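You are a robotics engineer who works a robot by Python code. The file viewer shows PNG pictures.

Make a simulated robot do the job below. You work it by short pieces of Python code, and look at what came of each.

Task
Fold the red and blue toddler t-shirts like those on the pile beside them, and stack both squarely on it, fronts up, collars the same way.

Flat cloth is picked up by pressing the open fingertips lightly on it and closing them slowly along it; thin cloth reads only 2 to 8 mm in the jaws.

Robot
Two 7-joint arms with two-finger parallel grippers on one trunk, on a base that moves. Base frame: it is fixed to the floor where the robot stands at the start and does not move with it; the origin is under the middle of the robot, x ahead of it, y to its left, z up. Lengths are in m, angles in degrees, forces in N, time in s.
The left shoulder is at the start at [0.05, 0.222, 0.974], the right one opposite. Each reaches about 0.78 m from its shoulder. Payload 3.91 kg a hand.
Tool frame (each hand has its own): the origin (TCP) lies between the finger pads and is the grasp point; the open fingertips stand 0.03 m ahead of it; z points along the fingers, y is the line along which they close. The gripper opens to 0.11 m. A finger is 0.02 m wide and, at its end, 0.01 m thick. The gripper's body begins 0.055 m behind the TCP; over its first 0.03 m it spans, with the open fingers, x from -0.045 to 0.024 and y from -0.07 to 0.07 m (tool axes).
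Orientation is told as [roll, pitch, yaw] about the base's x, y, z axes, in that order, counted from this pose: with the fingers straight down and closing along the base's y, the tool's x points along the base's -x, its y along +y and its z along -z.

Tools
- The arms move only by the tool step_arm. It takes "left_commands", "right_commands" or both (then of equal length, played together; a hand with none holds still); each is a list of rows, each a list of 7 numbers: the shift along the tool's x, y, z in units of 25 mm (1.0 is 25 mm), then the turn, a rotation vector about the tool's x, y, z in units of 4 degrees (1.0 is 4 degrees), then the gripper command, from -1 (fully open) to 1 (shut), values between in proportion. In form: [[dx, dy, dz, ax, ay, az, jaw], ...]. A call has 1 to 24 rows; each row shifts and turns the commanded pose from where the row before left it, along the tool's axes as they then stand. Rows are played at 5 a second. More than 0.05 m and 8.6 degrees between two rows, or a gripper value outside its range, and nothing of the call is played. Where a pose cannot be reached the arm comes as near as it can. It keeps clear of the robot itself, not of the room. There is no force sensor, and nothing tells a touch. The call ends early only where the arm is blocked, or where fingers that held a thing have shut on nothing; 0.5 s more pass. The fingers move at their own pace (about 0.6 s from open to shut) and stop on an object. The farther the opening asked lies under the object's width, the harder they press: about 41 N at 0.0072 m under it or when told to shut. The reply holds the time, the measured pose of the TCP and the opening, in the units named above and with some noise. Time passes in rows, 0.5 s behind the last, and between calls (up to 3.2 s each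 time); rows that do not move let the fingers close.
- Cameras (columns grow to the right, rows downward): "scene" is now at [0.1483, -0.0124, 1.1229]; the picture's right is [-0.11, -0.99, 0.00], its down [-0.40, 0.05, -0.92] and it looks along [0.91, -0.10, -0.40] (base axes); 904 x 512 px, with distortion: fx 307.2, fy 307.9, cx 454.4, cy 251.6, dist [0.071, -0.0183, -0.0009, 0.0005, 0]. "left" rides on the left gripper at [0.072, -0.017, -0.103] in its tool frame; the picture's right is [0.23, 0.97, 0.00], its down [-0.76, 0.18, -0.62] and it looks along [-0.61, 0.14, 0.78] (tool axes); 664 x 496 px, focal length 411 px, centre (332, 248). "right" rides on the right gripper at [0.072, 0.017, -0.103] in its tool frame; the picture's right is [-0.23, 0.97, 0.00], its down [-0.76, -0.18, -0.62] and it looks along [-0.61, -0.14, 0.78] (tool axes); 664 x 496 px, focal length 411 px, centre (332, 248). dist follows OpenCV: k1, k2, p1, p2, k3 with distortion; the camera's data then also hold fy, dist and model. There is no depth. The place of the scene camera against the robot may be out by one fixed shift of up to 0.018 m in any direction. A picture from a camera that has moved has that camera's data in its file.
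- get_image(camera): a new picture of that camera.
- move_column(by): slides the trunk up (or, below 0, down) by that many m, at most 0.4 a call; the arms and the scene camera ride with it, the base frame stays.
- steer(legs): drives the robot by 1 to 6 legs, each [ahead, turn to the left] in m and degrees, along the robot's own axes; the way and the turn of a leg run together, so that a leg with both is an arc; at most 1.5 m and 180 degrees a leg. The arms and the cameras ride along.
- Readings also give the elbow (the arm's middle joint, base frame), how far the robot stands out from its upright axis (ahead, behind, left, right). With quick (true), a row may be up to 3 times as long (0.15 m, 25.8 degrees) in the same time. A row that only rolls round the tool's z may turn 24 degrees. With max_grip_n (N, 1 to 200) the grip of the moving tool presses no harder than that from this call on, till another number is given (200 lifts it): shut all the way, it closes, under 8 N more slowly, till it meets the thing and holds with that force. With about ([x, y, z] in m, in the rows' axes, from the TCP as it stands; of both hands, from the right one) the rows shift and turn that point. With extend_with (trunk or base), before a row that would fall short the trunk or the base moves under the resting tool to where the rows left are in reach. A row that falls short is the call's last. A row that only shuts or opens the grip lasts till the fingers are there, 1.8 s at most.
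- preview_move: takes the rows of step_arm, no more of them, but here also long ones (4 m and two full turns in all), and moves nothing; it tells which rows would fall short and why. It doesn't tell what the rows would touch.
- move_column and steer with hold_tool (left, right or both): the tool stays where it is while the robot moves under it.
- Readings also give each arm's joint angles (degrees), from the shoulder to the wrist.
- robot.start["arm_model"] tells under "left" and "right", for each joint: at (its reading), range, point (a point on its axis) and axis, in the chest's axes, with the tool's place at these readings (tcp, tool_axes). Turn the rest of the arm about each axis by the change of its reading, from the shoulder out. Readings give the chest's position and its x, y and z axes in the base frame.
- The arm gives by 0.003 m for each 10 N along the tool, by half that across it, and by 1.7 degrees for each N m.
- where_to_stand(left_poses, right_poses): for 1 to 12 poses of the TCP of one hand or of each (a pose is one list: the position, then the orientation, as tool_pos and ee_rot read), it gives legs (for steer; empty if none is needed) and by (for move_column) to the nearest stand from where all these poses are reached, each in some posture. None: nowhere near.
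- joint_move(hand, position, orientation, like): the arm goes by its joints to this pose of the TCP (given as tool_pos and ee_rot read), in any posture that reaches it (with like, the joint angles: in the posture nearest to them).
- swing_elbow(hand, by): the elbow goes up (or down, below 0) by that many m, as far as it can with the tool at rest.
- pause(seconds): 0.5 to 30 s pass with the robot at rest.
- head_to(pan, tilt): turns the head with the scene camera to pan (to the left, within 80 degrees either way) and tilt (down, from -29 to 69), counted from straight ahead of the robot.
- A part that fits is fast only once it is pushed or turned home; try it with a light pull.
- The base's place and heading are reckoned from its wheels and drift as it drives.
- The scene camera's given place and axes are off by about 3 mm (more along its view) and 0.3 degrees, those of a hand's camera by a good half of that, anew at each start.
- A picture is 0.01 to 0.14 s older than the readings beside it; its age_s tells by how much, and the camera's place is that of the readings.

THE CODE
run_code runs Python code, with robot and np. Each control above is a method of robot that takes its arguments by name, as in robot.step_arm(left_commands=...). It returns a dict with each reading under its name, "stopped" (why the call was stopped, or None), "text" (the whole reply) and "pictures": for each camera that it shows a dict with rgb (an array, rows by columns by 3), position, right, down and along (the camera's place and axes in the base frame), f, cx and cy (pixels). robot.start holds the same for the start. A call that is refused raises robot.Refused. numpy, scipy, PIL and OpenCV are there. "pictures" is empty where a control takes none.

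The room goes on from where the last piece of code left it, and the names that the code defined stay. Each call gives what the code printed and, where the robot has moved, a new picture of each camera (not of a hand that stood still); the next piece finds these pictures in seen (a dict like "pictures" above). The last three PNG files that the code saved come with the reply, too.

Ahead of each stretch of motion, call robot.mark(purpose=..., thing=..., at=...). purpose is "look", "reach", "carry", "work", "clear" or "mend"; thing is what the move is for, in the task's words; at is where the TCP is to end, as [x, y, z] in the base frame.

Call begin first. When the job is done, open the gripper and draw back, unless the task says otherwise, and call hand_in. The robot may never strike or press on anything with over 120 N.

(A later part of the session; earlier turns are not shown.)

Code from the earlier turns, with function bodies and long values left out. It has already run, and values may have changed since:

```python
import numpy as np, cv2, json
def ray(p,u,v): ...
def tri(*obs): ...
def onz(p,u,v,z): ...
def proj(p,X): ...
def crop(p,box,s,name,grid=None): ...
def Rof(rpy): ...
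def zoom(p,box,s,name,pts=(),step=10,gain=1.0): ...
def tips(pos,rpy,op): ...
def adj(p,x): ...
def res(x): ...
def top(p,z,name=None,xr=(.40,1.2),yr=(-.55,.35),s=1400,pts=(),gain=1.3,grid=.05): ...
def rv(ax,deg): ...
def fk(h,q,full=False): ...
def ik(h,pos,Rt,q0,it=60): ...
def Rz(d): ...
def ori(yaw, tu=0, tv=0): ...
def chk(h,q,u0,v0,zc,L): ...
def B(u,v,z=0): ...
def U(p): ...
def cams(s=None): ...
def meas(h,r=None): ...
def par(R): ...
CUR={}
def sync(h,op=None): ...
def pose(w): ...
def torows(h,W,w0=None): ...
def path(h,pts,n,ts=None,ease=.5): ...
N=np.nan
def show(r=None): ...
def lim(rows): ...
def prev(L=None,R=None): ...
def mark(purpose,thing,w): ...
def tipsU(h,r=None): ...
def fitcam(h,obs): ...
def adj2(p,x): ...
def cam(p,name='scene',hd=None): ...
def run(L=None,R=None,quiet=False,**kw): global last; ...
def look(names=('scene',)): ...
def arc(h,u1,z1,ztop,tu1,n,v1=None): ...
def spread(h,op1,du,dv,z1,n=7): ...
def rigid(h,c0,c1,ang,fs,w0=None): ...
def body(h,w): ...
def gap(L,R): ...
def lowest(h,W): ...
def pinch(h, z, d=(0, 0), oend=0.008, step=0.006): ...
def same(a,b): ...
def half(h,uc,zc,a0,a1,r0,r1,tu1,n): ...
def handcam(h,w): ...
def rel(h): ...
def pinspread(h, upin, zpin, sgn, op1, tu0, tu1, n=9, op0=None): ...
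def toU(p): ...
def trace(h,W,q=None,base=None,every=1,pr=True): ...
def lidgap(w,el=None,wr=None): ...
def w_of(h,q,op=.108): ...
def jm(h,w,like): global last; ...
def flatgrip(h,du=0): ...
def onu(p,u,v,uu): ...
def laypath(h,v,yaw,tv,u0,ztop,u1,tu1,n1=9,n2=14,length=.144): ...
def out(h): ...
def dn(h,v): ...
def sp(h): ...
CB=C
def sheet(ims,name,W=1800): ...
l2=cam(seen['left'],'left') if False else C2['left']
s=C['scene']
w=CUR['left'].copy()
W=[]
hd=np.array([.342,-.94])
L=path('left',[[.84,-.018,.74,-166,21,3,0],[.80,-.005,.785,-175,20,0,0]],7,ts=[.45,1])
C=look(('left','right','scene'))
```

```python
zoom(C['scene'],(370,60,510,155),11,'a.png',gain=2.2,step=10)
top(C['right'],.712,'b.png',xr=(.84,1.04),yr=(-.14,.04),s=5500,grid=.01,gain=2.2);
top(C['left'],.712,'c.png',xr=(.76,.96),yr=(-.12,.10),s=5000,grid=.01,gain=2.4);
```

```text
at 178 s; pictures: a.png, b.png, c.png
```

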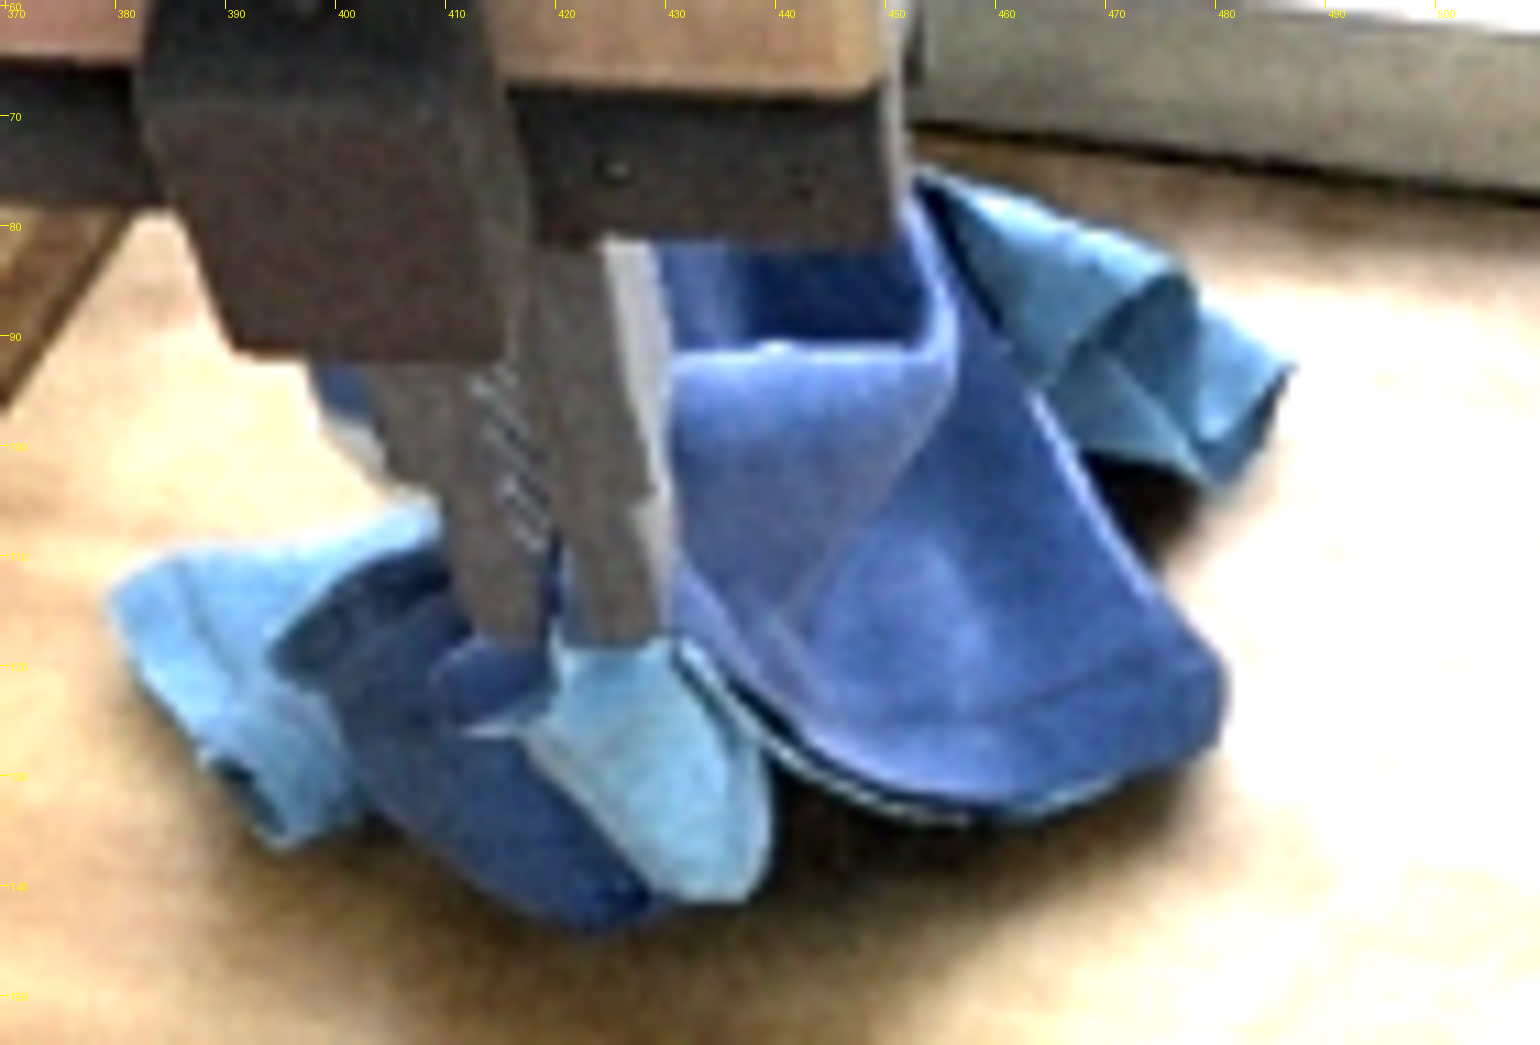

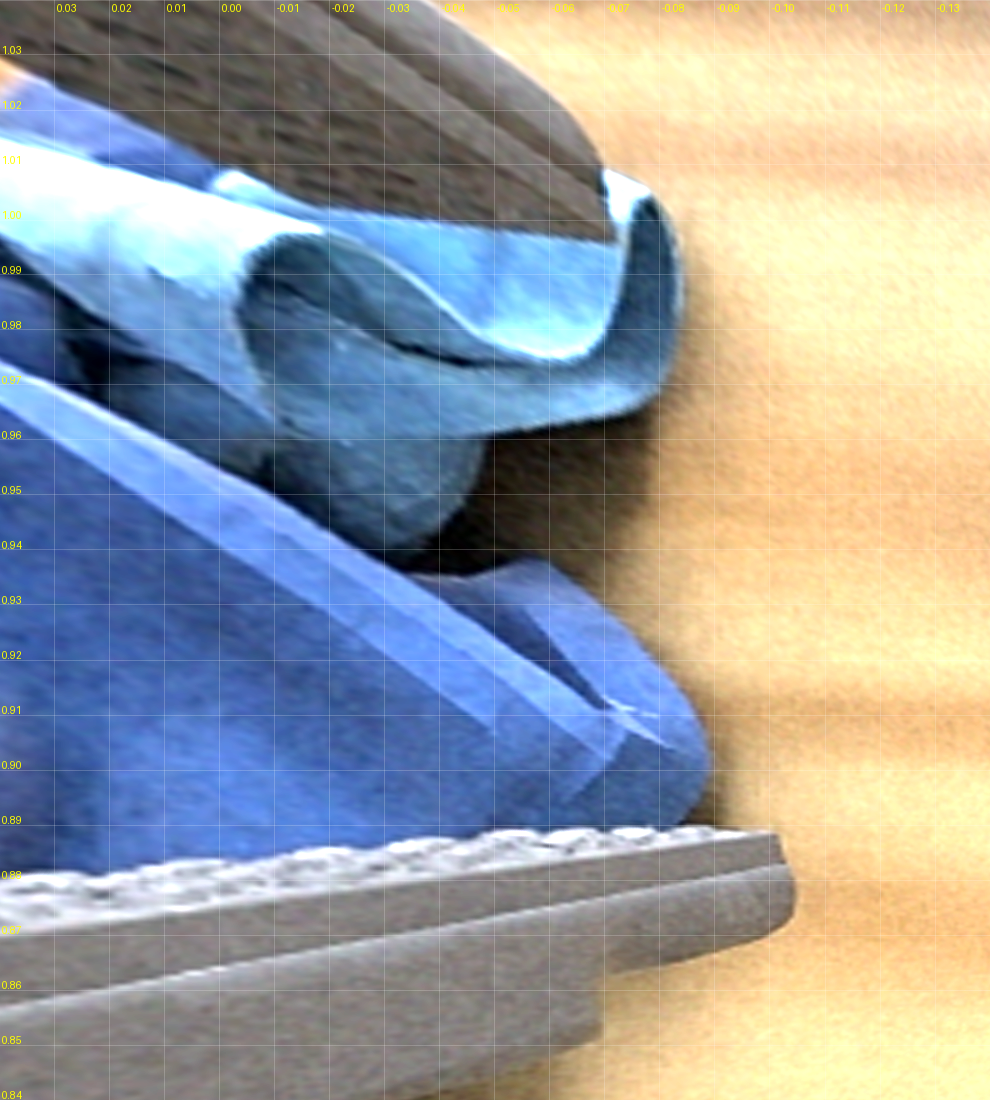

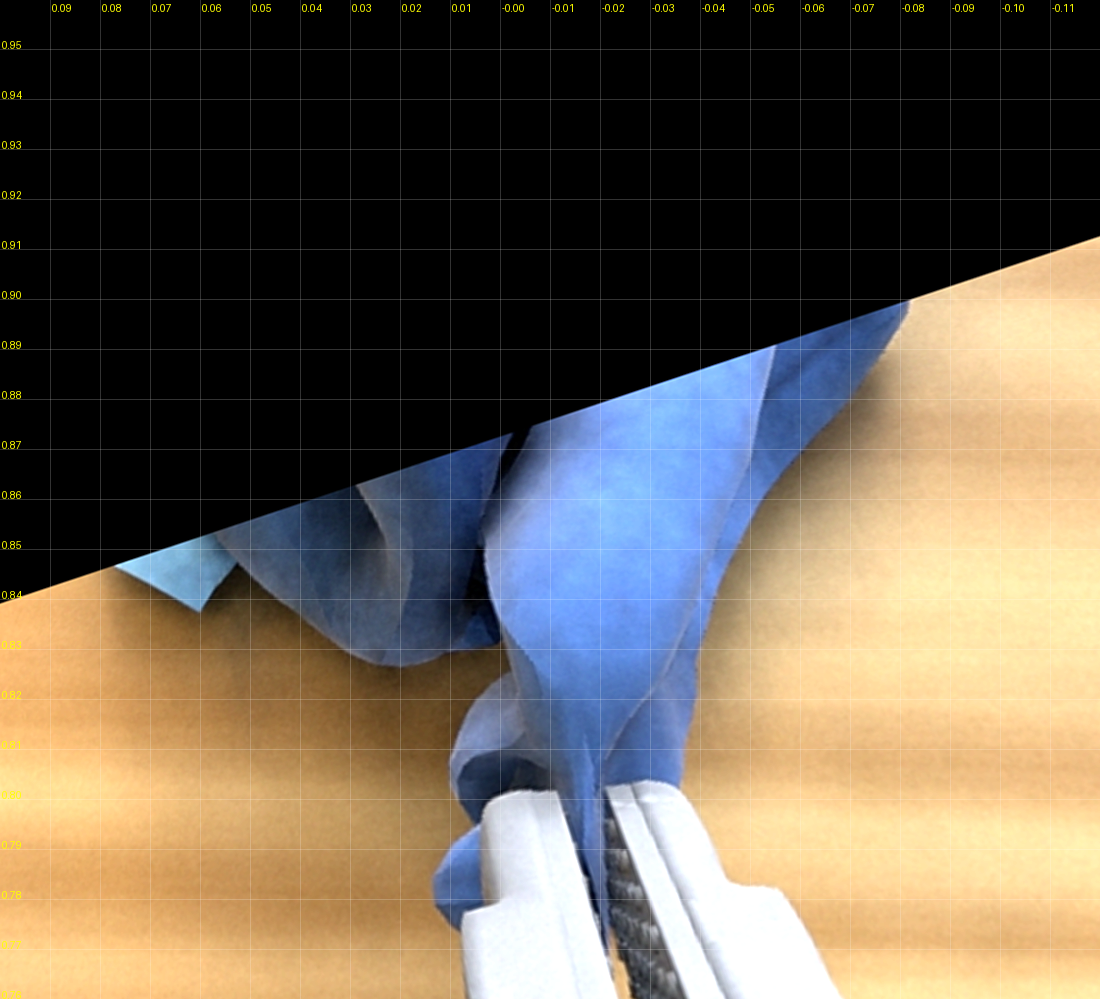

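```python
def curve(pa,A,pb,Bp):
    Bp=np.array(Bp,float);t=np.linspace(0,len(Bp)-1,200);Bi=np.stack([np.interp(t,np.arange(len(Bp)),Bp[:,i]) for i in(0,1)],1);o=[]
    for a in A:
        r=[tri((pa,*a),(pb,*b)) for b in Bi];k=int(np.argmin([x[1][0] for x in r]));o.append(r[k][0]);print(a,Bi[k].round(0),r[k])
    return o
s=C['scene']
print('ridge');curve(C['right'],[(370,179),(347,208),(330,232),(314,270)],s,[(481,121),(474,113),(468,104),(463,95),(457,85),(452,76)])
print('hem');curve(C['right'],[(400,166),(380,161),(360,168),(337,191)],s,[(458,133),(470,131),(479,128),(481,123),(478,117),(474,113)])
print('corner at heights',[onz(C['right'],337,191,z) for z in(.704,.712,.72,.73)],proj(s,[onz(C['right'],337,191,z) for z in(.704,.712,.72,.73)]).round(1))
```

```text
ridge
(370, 179) [480. 120.] (array([ 0.9102, -0.0769,  0.7168]), [0.0, 0.0])
(347, 208) [471. 108.] (array([ 0.9284, -0.0556,  0.7254]), [0.0001, 0.0001])
(330, 232) [464.  97.] (array([ 0.9425, -0.0397,  0.7361]), [0.0001, 0.0001])
(314, 270) [454.  80.] (array([ 0.9564, -0.0175,  0.7571]), [0.0, 0.0])
hem
(400, 166) [479. 128.] (array([ 0.8919, -0.0792,  0.7103]), [0.002, 0.002])
(380, 161) [479. 128.] (array([ 0.9057, -0.077 ,  0.7023]), [0.0007, 0.0007])
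(360, 168) [458. 133.] (array([ 0.9319, -0.0309,  0.6677]), [0.0, 0.0])
(337, 191) [474. 113.] (array([ 0.9364, -0.0604,  0.713 ]), [0.0012, 0.0012])
corner at heights [array([ 0.9415, -0.0469,  0.704 ]), array([ 0.9378, -0.0573,  0.712 ]), array([ 0.9342, -0.0677,  0.72  ]), array([ 0.9296, -0.0807,  0.73  ])] [[467.3 114.3]
 [472.3 112.2]
 [477.6 110. ]
 [484.5 107.1]]
at 178 s; pictures: none, as the robot has not moved
```

```python
L=path('left',[[.765,-.005,.855,-175,20,0,0]],6,ease=1)
mark('carry','blue t-shirt: draw the hem out',L[-1])
run(L)
C=look(('left','right','scene'));zoom(C['scene'],(350,40,510,170),9,'a.png',gain=2.2,step=10);zoom(C['right'],(200,100,560,330),4.5,'b.png',gain=2.2,step=20)
```

```text
left tip [ 0.764  -0.0046  0.8551] d_mm [-1.   0.4  0.1] ang [-174.7   20.1    0. ] open 0.0046 q [106.2, 22.5, -95.1, 91.0, 88.3, -79.5, -118.4] elb [0.51 0.22 1.05]
right tip [ 0.8996 -0.1738  0.8007] d_mm [-0.4  1.2  0.7] ang [89.8 15.2 20. ] open 0.05 q [89.7, 34.5, -84.3, 72.2, 89.6, -70.3, -42.1] elb [ 0.65 -0.46  0.98]
t 180.4 stopped None chest [ 0.265 -0.162  0.975] hd 13.1
at 181 s; pictures: scene, left, a.png, b.png
```

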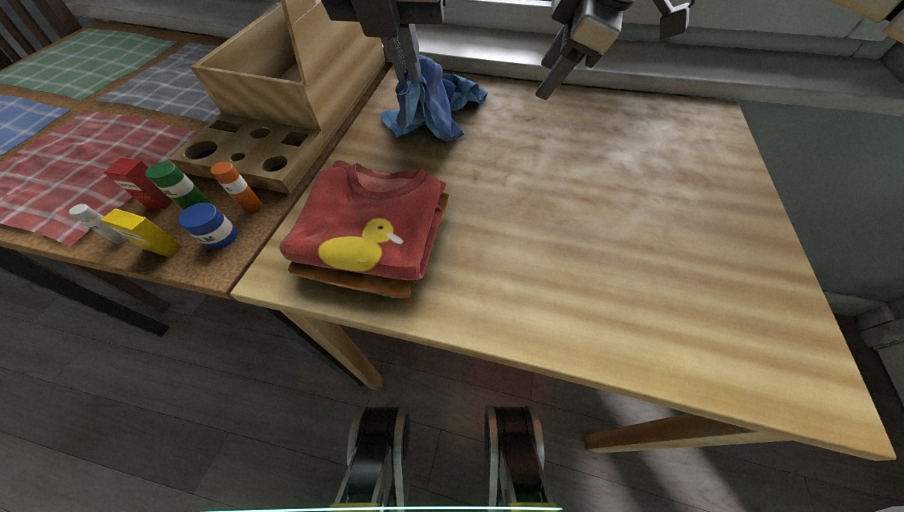

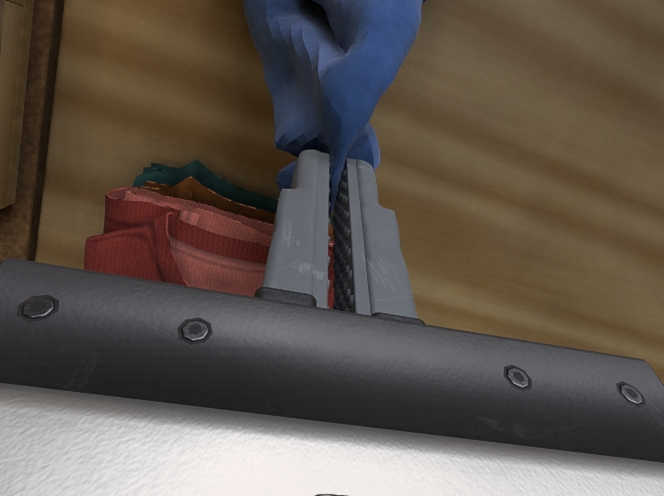

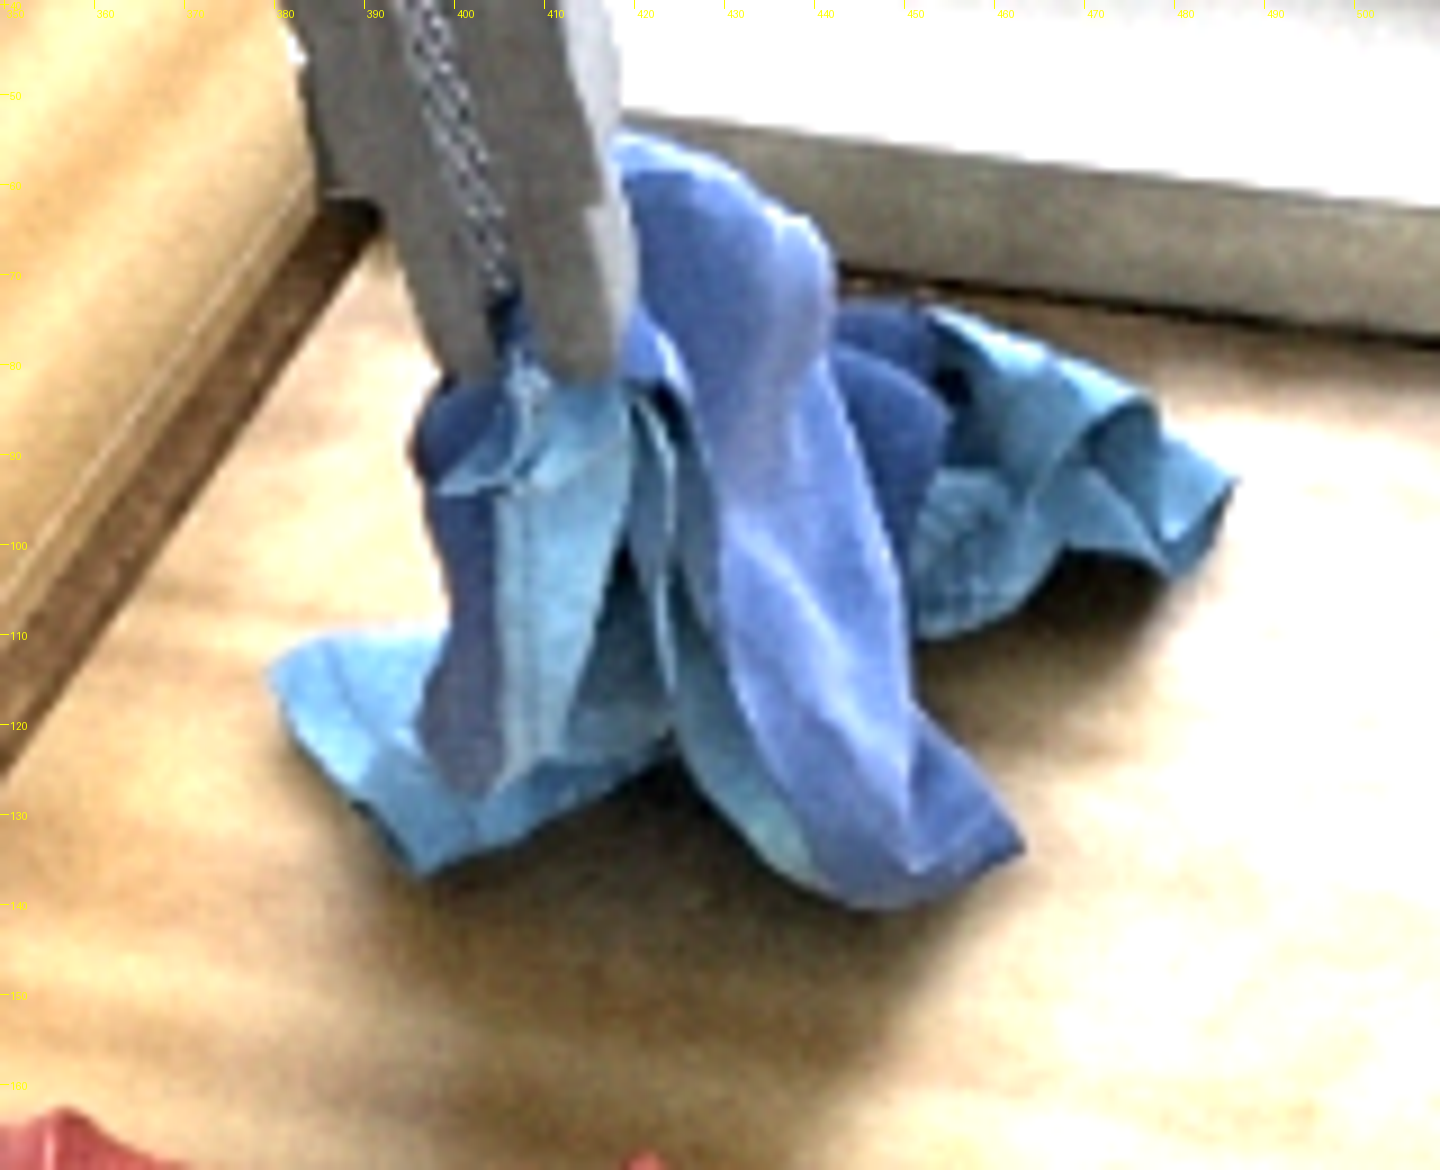

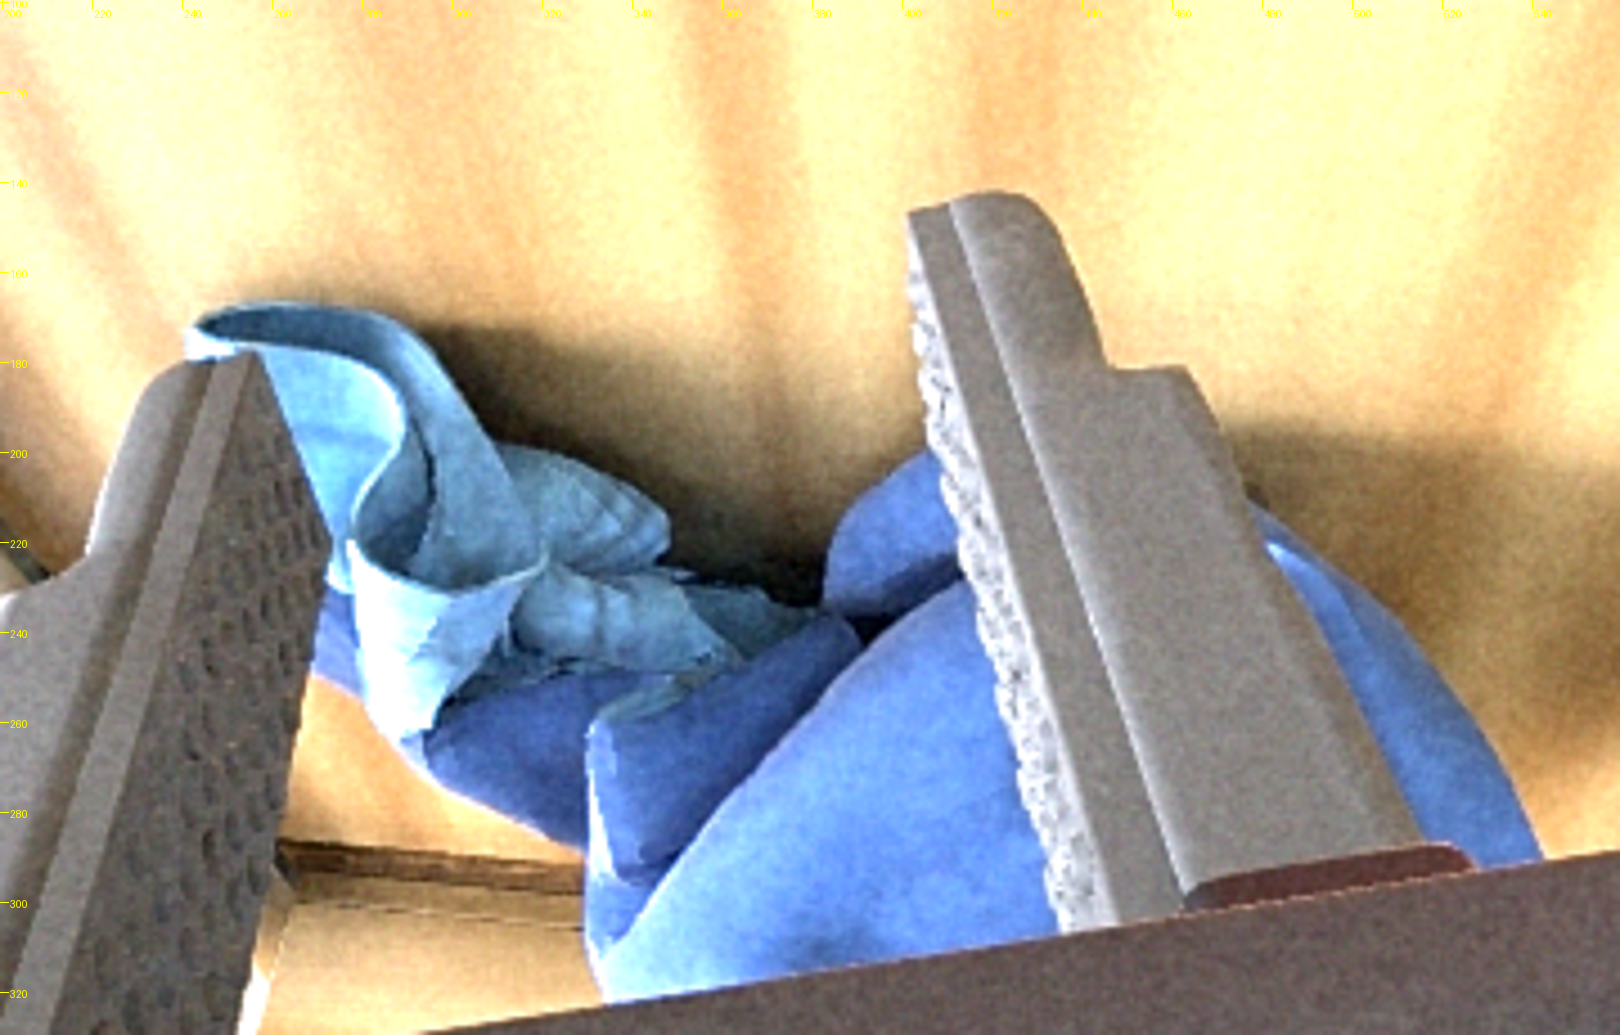

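```python
s=C['scene'];print([onz(s,u,v,.709) for u,v in[(463.3,134),(450.5,117.5),(448,140.5)]])
R=path('right',[[.872,-.062,.745,90,0,24,.046]],8,ease=1)
print(gap([CUR['left']]*9,np.vstack([R,[[.872,-.036,.707,90,0,24,.046]]])));prev(None,np.vstack([R,[[.872,-.036,.707,90,0,24,.046]]]))
mark('reach','blue t-shirt: second hem corner',[.872,-.036,.707,90,0,24,0])
run(None,R)
C=look(('right','scene'));top(C['right'],.709,'a.png',xr=(.80,.96),yr=(-.10,.03),s=6000,grid=.01,gain=2.2);
```

```text
[array([ 0.8738, -0.0535,  0.709 ]), array([ 0.9169, -0.0193,  0.709 ]), array([ 0.8498, -0.0307,  0.709 ])]
[0.115 0.106 0.095 0.085 0.077 0.065 0.056 0.053 0.047]
{'right_commands': (np.float64(0.046), np.float64(2.9))}
every row is in reach
left tip [ 0.7642 -0.0049  0.8548] d_mm [-0.8  0.1 -0.2] ang [-174.7   20.1    0. ] open 0.0046 q [106.2, 22.4, -95.1, 90.9, 88.3, -79.5, -118.4] elb [0.51 0.22 1.05]
right tip [ 0.872  -0.0609  0.7452] d_mm [-0.   1.1  0.2] ang [89.9  0.3 24. ] open 0.047 q [83.2, 12.8, -80.6, 47.3, 96.4, -73.7, -45.3] elb [ 0.66 -0.35  0.94]
t 182.7 stopped None chest [ 0.265 -0.162  0.975] hd 13.1
at 183 s; pictures: scene, right, a.png
```

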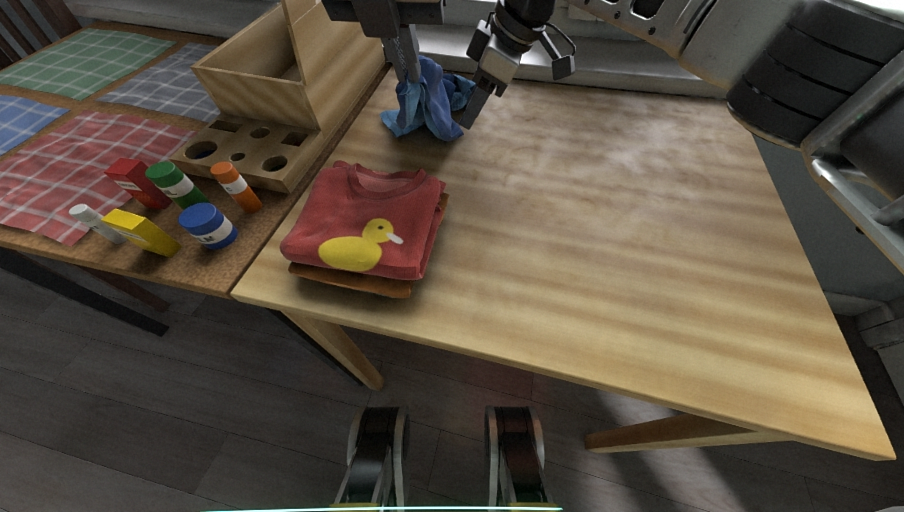

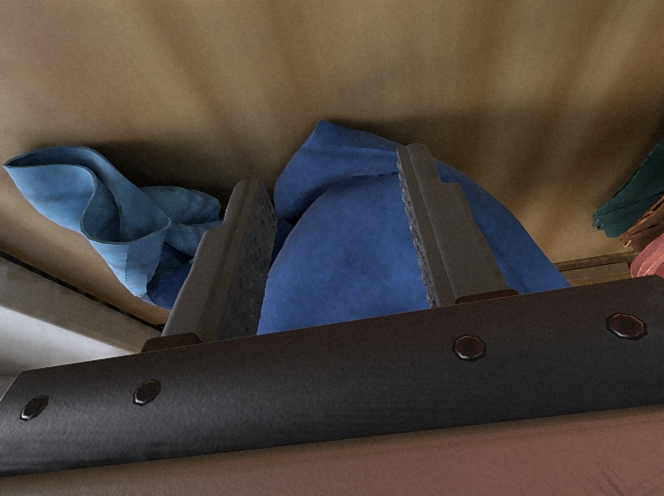

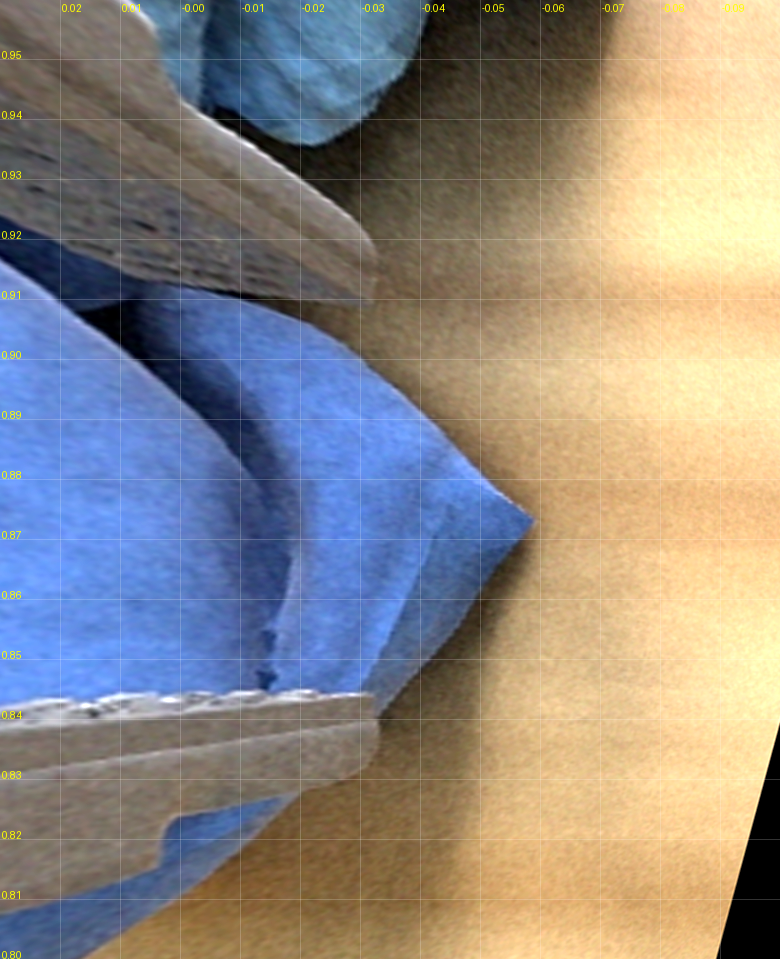

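```python
run(None,path('right',[[.872,-.034,.7060,90,0,24,.042]],5,ease=1))
run(None,pinch('right',.7058))
R=path('right',[[.865,-.055,.745,N,3,22,0]],4)
run(None,R)
```

```text
left tip [ 0.7641 -0.0048  0.8548] d_mm [-0.9  0.2 -0.2] ang [-174.7   20.1    0. ] open 0.0046 q [106.2, 22.4, -95.1, 90.9, 88.3, -79.5, -118.4] elb [0.51 0.22 1.05]
right tip [ 0.8723 -0.0328  0.7065] d_mm [0.3 1.2 0.5] ang [89.9  0.  24. ] open 0.0428 q [80.0, 5.1, -80.3, 36.6, 95.1, -70.9, -49.5] elb [ 0.65 -0.31  0.93]
t 184.7 stopped None chest [ 0.265 -0.162  0.975] hd 13.1
left tip [ 0.764  -0.0047  0.8549] d_mm [-1.   0.3 -0.1] ang [-174.7   20.1    0. ] open 0.0046 q [106.2, 22.5, -95.1, 90.9, 88.3, -79.5, -118.4] elb [0.51 0.22 1.05]
right tip [ 0.872  -0.033   0.7065] d_mm [-0.   1.   0.7] ang [90.  -0.  24.2] open 0.0032 q [79.9, 5.3, -80.3, 37.0, 95.1, -70.7, -49.4] elb [ 0.65 -0.31  0.93]
t 186.8 stopped None chest [ 0.265 -0.162  0.975] hd 13.1
left tip [ 0.7641 -0.0046  0.8548] d_mm [-0.9  0.4 -0.2] ang [-174.7   20.1    0. ] open 0.0046 q [106.1, 22.5, -95.2, 90.9, 88.3, -79.4, -118.4] elb [0.51 0.22 1.05]
right tip [ 0.8651 -0.0539  0.7456] d_mm [0.1 1.1 0.6] ang [90.3  3.  21.9] open 0.0032 q [84.4, 13.3, -83.7, 52.3, 94.4, -71.7, -41.1] elb [ 0.66 -0.35  0.95]
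t 188.0 stopped None chest [ 0.265 -0.162  0.976] hd 13.1
at 188 s; pictures: scene, right
```

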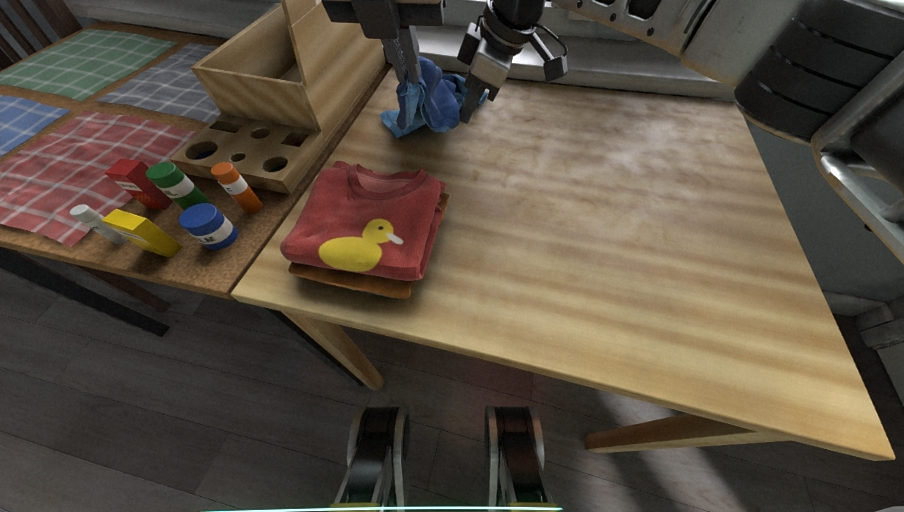

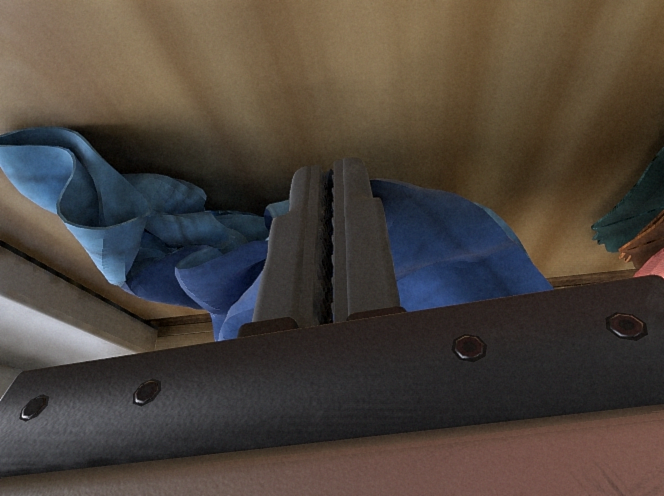

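```python
mark('carry','blue t-shirt: lift it by the hem corners',[.68,-.17,1.16,-180,5,0,0])
last=robot.move_column(by=.16);sync('left');sync('right');show()
L=path('left',[[.765,-.07,1.08,-178,16,-3,0],[.68,-.175,1.16,-180,8,-8,0]],18,ts=[.5,1],ease=.6)
R=path('right',[[.825,-.225,1.03,45,8,15,0],[.68,-.37,1.16,0,8,8,0]],18,ts=[.5,1],ease=.4)
print(np.linalg.norm(L[:,:3]-R[:,:3],axis=1).round(3),gap(L,R));trace('left',L,every=9);trace('right',R,every=9);prev(L,R)
```

```text
left tip [ 0.7642 -0.0047  1.0139] d_mm [0. 0. 0.] ang [-174.7   20.1    0. ] open 0.0046 q [106.2, 22.5, -95.4, 91.0, 88.4, -79.2, -118.4] elb [0.51 0.22 1.21]
right tip [ 0.8651 -0.0542  0.9037] d_mm [0. 0. 0.] ang [90.2  3.  22. ] open 0.0032 q [84.4, 13.5, -84.2, 52.4, 94.8, -71.4, -41.1] elb [ 0.66 -0.35  1.11]
t 190.7 stopped None chest [ 0.265 -0.162  1.135] hd 13.1
[0.157 0.157 0.158 0.16  0.162 0.164 0.167 0.17  0.174 0.177 0.18  0.183
 0.185 0.187 0.189 0.19  0.192 0.195] [0.042 0.047 0.053 0.053 0.051 0.051 0.051 0.053 0.056 0.059 0.062 0.065
 0.068 0.07  0.073 0.074 0.076 0.079]
l [ 7.64000e-01 -7.00000e-03  1.01700e+00 -1.74952e+02  1.99610e+01
 -9.50000e-02] [ 106.   22.  -95.   90.   89.  -80. -119.] e 0.000 0.0 elb [0.51 0.22 1.21]
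l [ 7.6200e-01 -8.2000e-02  1.0910e+00 -1.7835e+02  1.5156e+01 -3.5720e+00] [ 113.    8.  -91.   74.  102.  -87. -125.] e 0.000 0.0 elb [0.52 0.15 1.25]
l [ 6.80e-01 -1.75e-01  1.16e+00 -1.80e+02  8.00e+00 -8.00e+00] [ 123.   -1.  -85.   70.  117.  -93. -117.] e 0.000 0.0 elb [0.51 0.1  1.3 ]
r [ 8.6500e-01 -6.8000e-02  9.1300e-01  8.6835e+01  3.5470e+00  2.1521e+01] [ 85.  16. -83.  56.  93. -73. -36.] e 0.000 0.0 elb [ 0.66 -0.36  1.11]
r [ 0.815 -0.246  1.047 39.002  8.    14.066] [105.  48. -88.  90. 102. -87.  16.] e 0.000 0.0 elb [ 0.61 -0.52  1.19]
r [ 0.68 -0.37  1.16  0.    8.    8.  ] [ 138.   68.  -98.  108.  118. -107.   58.] e 0.000 0.0 elb [ 0.51 -0.61  1.23]
{'left_commands': (np.float64(0.02), np.float64(1.2)), 'right_commands': (np.float64(0.03), np.float64(6.1))}
every row is in reach
at 191 s; pictures: scene, right, left
```

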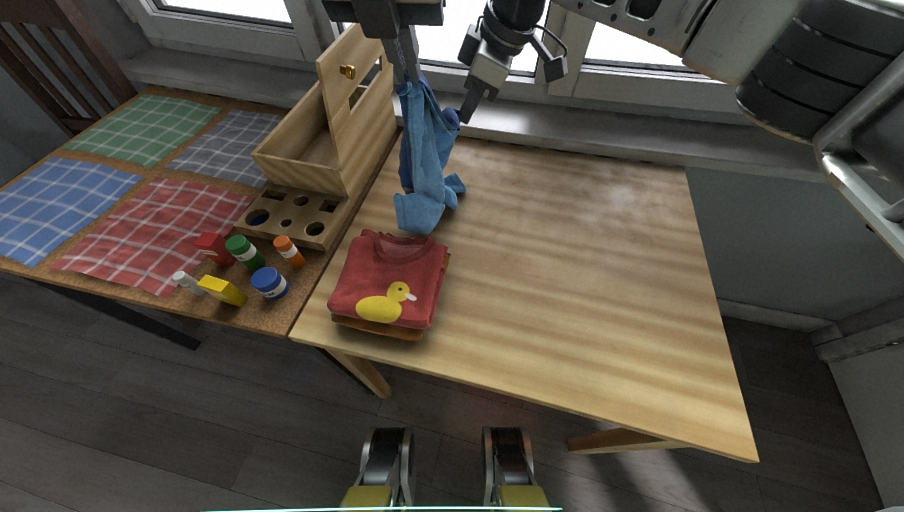

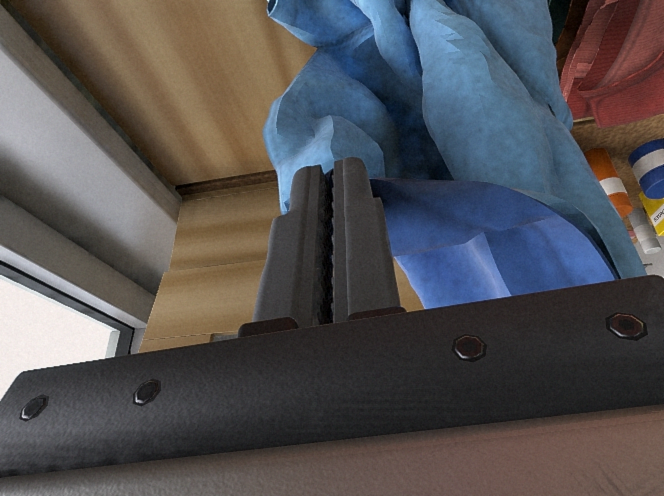

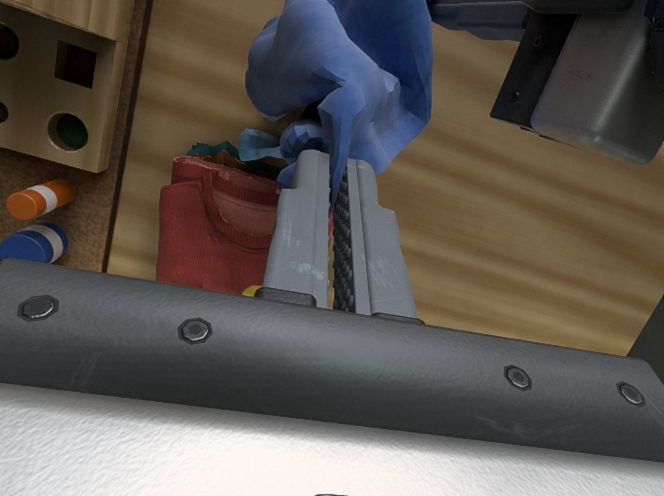

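```python
L=path('left',[[.78,-.06,1.10,-178,18,-3,0],[.69,-.175,1.17,-180,10,-8,0]],20,ts=[.5,1],ease=.6)
R=path('right',[[.84,-.215,1.045,45,10,15,0],[.69,-.375,1.17,0,10,8,0]],20,ts=[.5,1],ease=.4)
print(np.linalg.norm(L[:,:3]-R[:,:3],axis=1).round(3),gap(L,R).min())
pv=robot.preview_move(left_commands=torows('left',L),right_commands=torows('right',R))['text'];print(pv)
if 'every row is in reach' in pv:
    run(L,R)
```

```text
[0.155 0.154 0.154 0.155 0.156 0.159 0.162 0.166 0.17  0.175 0.179 0.183
 0.186 0.188 0.189 0.191 0.192 0.194 0.197 0.2  ] 0.04
every row is in reach
left tip [ 0.6883 -0.1748  1.171 ] d_mm [-1.7  0.2  1. ] ang [179.4   9.9  -7.8] open 0.0046 q [120.3, -2.4, -79.5, 68.2, 110.5, -97.0, -117.8] elb [0.52 0.09 1.29]
right tip [ 0.6885 -0.3736  1.1721] d_mm [-1.5  1.4  2.1] ang [0.1 9.9 7.9] open 0.0028 q [121.3, 66.4, -75.8, 106.0, 112.7, -114.4, 59.9] elb [ 0.53 -0.6   1.21]
t 195.8 stopped None chest [ 0.265 -0.162  1.134] hd 13.1
at 196 s; pictures: scene, right, left
```

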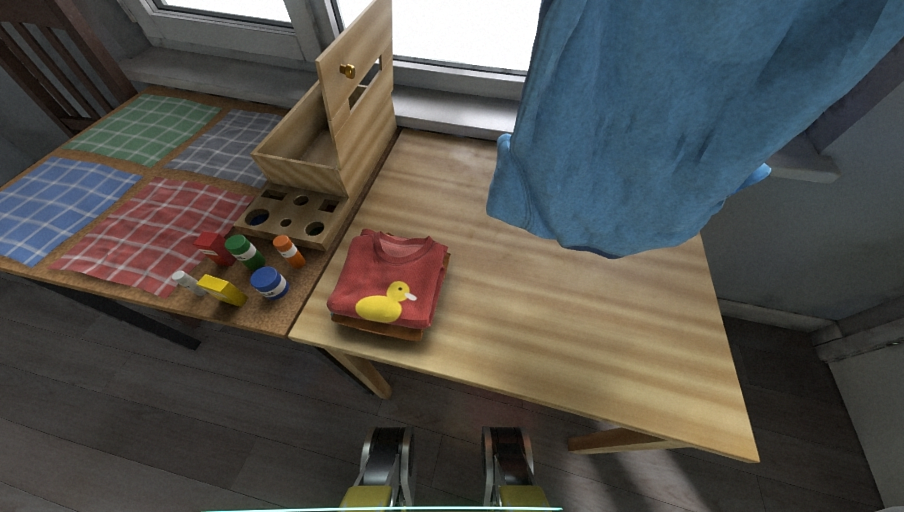

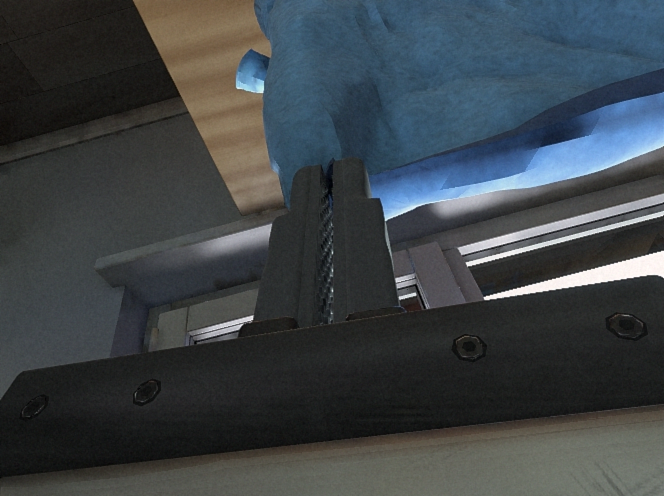

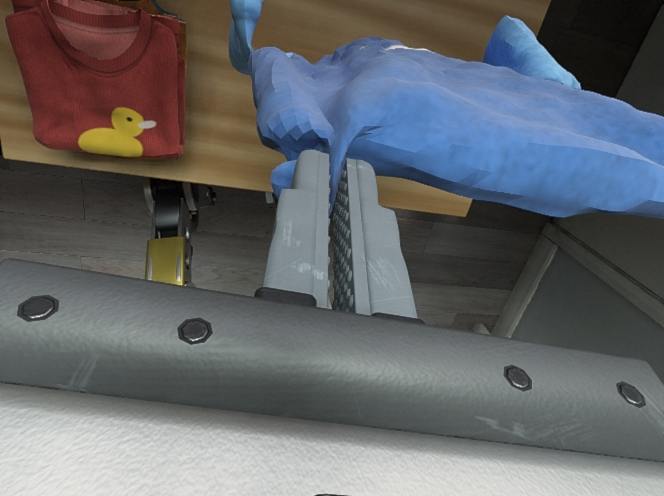

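```python
mark('carry','blue t-shirt to the free part of the table',[.87,-.22,.73,-180,0,0,0])
last=robot.steer(legs=[[-.30,32],[0,-45]])
print([l for l in last['text'].split('\n') if not l.startswith(('left_','right_'))])
sync('left');sync('right');show()
C=look(('scene',));top(C['scene'],.7017,'a.png',xr=(.42,1.15),yr=(-.6,.25),s=1400,grid=.05);
```

```text
['time_s: 201.3', 'trunk travel left (down, up): [-0.376, 0.106]', 'robot x, y, heading: [0.0497, -0.304, 9.6]', 'stands out: [0.49, 0.29, 0.29, 0.55]', 'chest position: [0.0527, -0.3029, 1.1345]', 'chest axes: [[0.9857, 0.1687, -0.0002], [-0.1687, 0.9857, -0.0003], [0.0002, 0.0004, 1.0]]', 'head pan, tilt: [0.0, 56.1]']
left tip [ 0.4237 -0.4019  1.1703] d_mm [0. 0. 0.] ang [168.2   8.   -9.7] open 0.0044 q [120.0, -2.2, -79.4, 68.2, 110.4, -97.0, -117.9] elb [ 0.31 -0.11  1.29]
right tip [ 0.3847 -0.5977  1.1713] d_mm [0. 0. 0.] ang [-11.4  11.2   5.8] open 0.0026 q [121.1, 66.4, -75.7, 106.1, 112.5, -114.4, 60.2] elb [ 0.19 -0.79  1.21]
t 201.3 stopped None chest [ 0.01  -0.307  1.134] hd 1.6
at 202 s; pictures: scene, right, left, a.png
```

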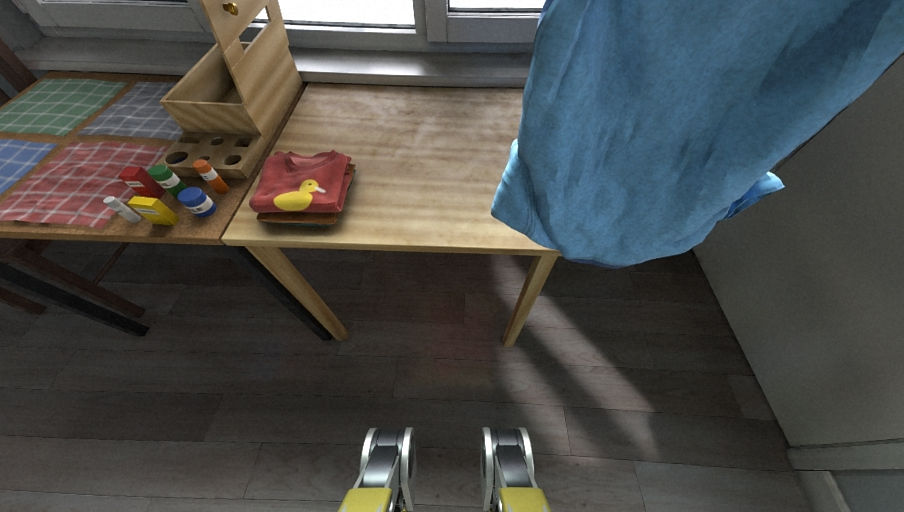

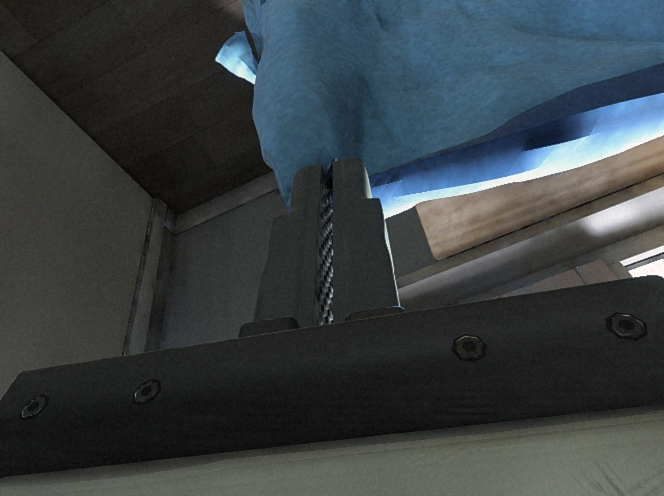

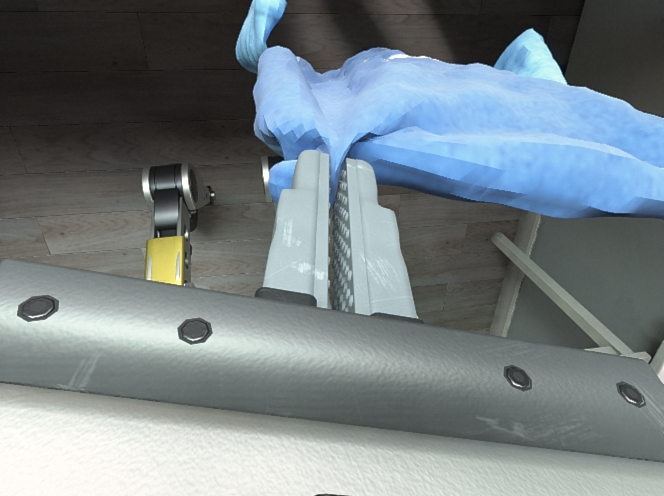

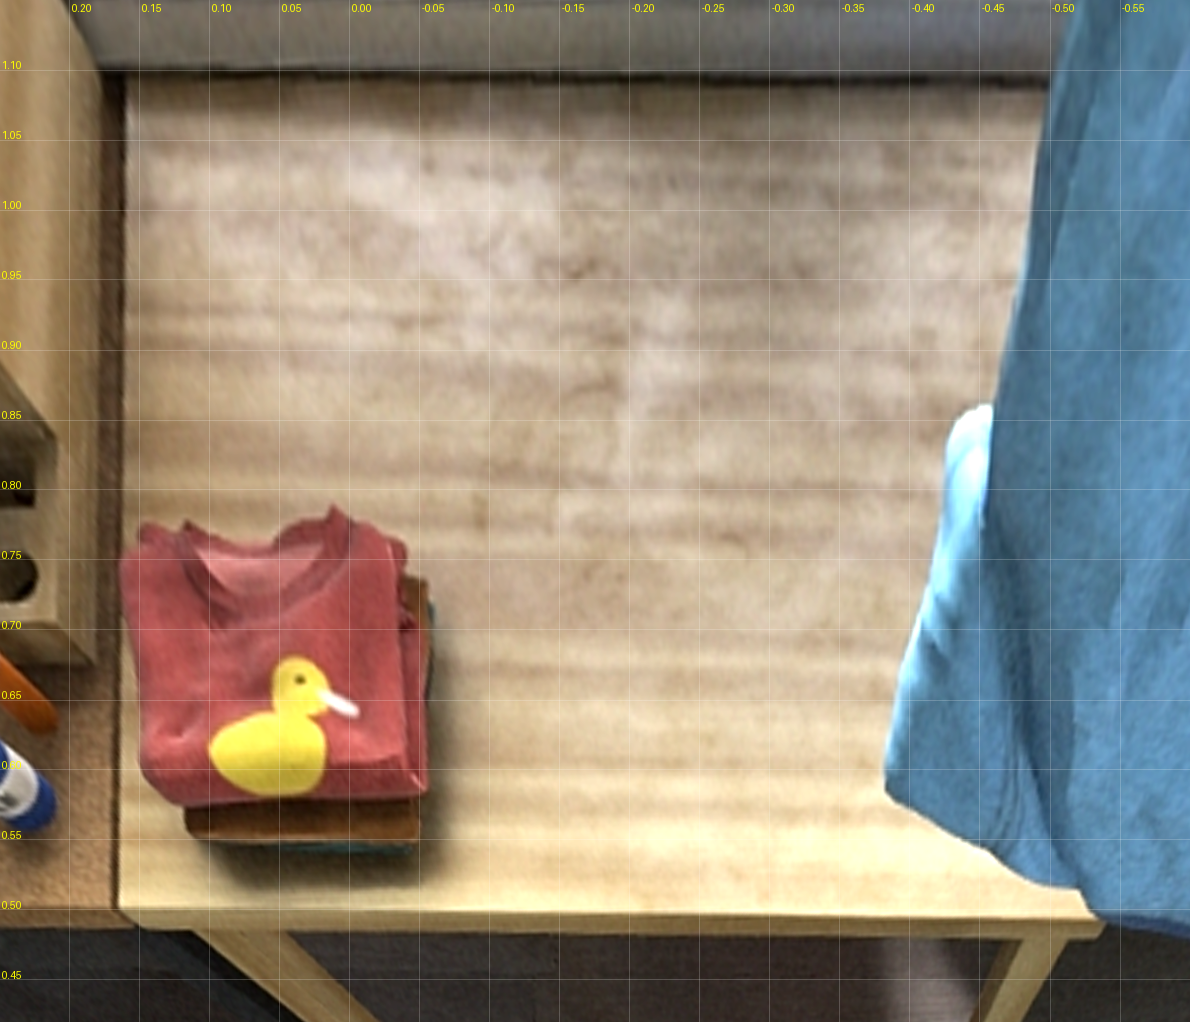

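```python
print(CUR)
L=path('left',[[.35,-.208,1.04,-180,0,-8,0]],11,ease=1);R=path('right',[[.35,-.418,1.04,0,0,8,0]],11,ease=1)
print(np.linalg.norm(L[:,:3]-R[:,:3],axis=1).round(3),gap(L,R).min());prev(L,R)
run(L,R)
C=look(('scene','left','right'));zoom(C['scene'],(230,90,700,420),3.4,'a.png',gain=1.3,step=20);
```

```text
{'left': array([   0.42365959,   -0.40192298,    1.17031832, -191.79750714,
          7.98553443,   -9.73065957,    0.        ]), 'right': array([  0.38465368,  -0.59774377,   1.17131832, -11.38904918,
        11.16312732,   5.80096451,   0.        ])}
[0.2   0.2   0.201 0.202 0.203 0.205 0.206 0.208 0.209 0.21  0.21 ] 0.084
{'left_commands': (np.float64(0.033), np.float64(2.1)), 'right_commands': (np.float64(0.03), np.float64(2.1))}
every row is in reach
left tip [ 0.3498 -0.2086  1.0397] d_mm [-0.2 -0.6 -0.3] ang [ 1.797e+02  1.000e-01 -8.200e+00] open 0.0046 q [106.2, 39.7, -82.6, 118.4, 111.1, -91.2, -100.7] elb [0.28 0.1  1.2 ]
right tip [ 0.3495 -0.4179  1.0394] d_mm [-0.5  0.1 -0.6] ang [0.1 0.1 8. ] open 0.0026 q [107.5, 46.3, -83.5, 122.1, 112.1, -91.6, 79.9] elb [ 0.28 -0.72  1.2 ]
t 208.6 stopped None chest [ 0.01  -0.308  1.134] hd 1.6
at 211 s; pictures: scene, right, left, a.png
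```

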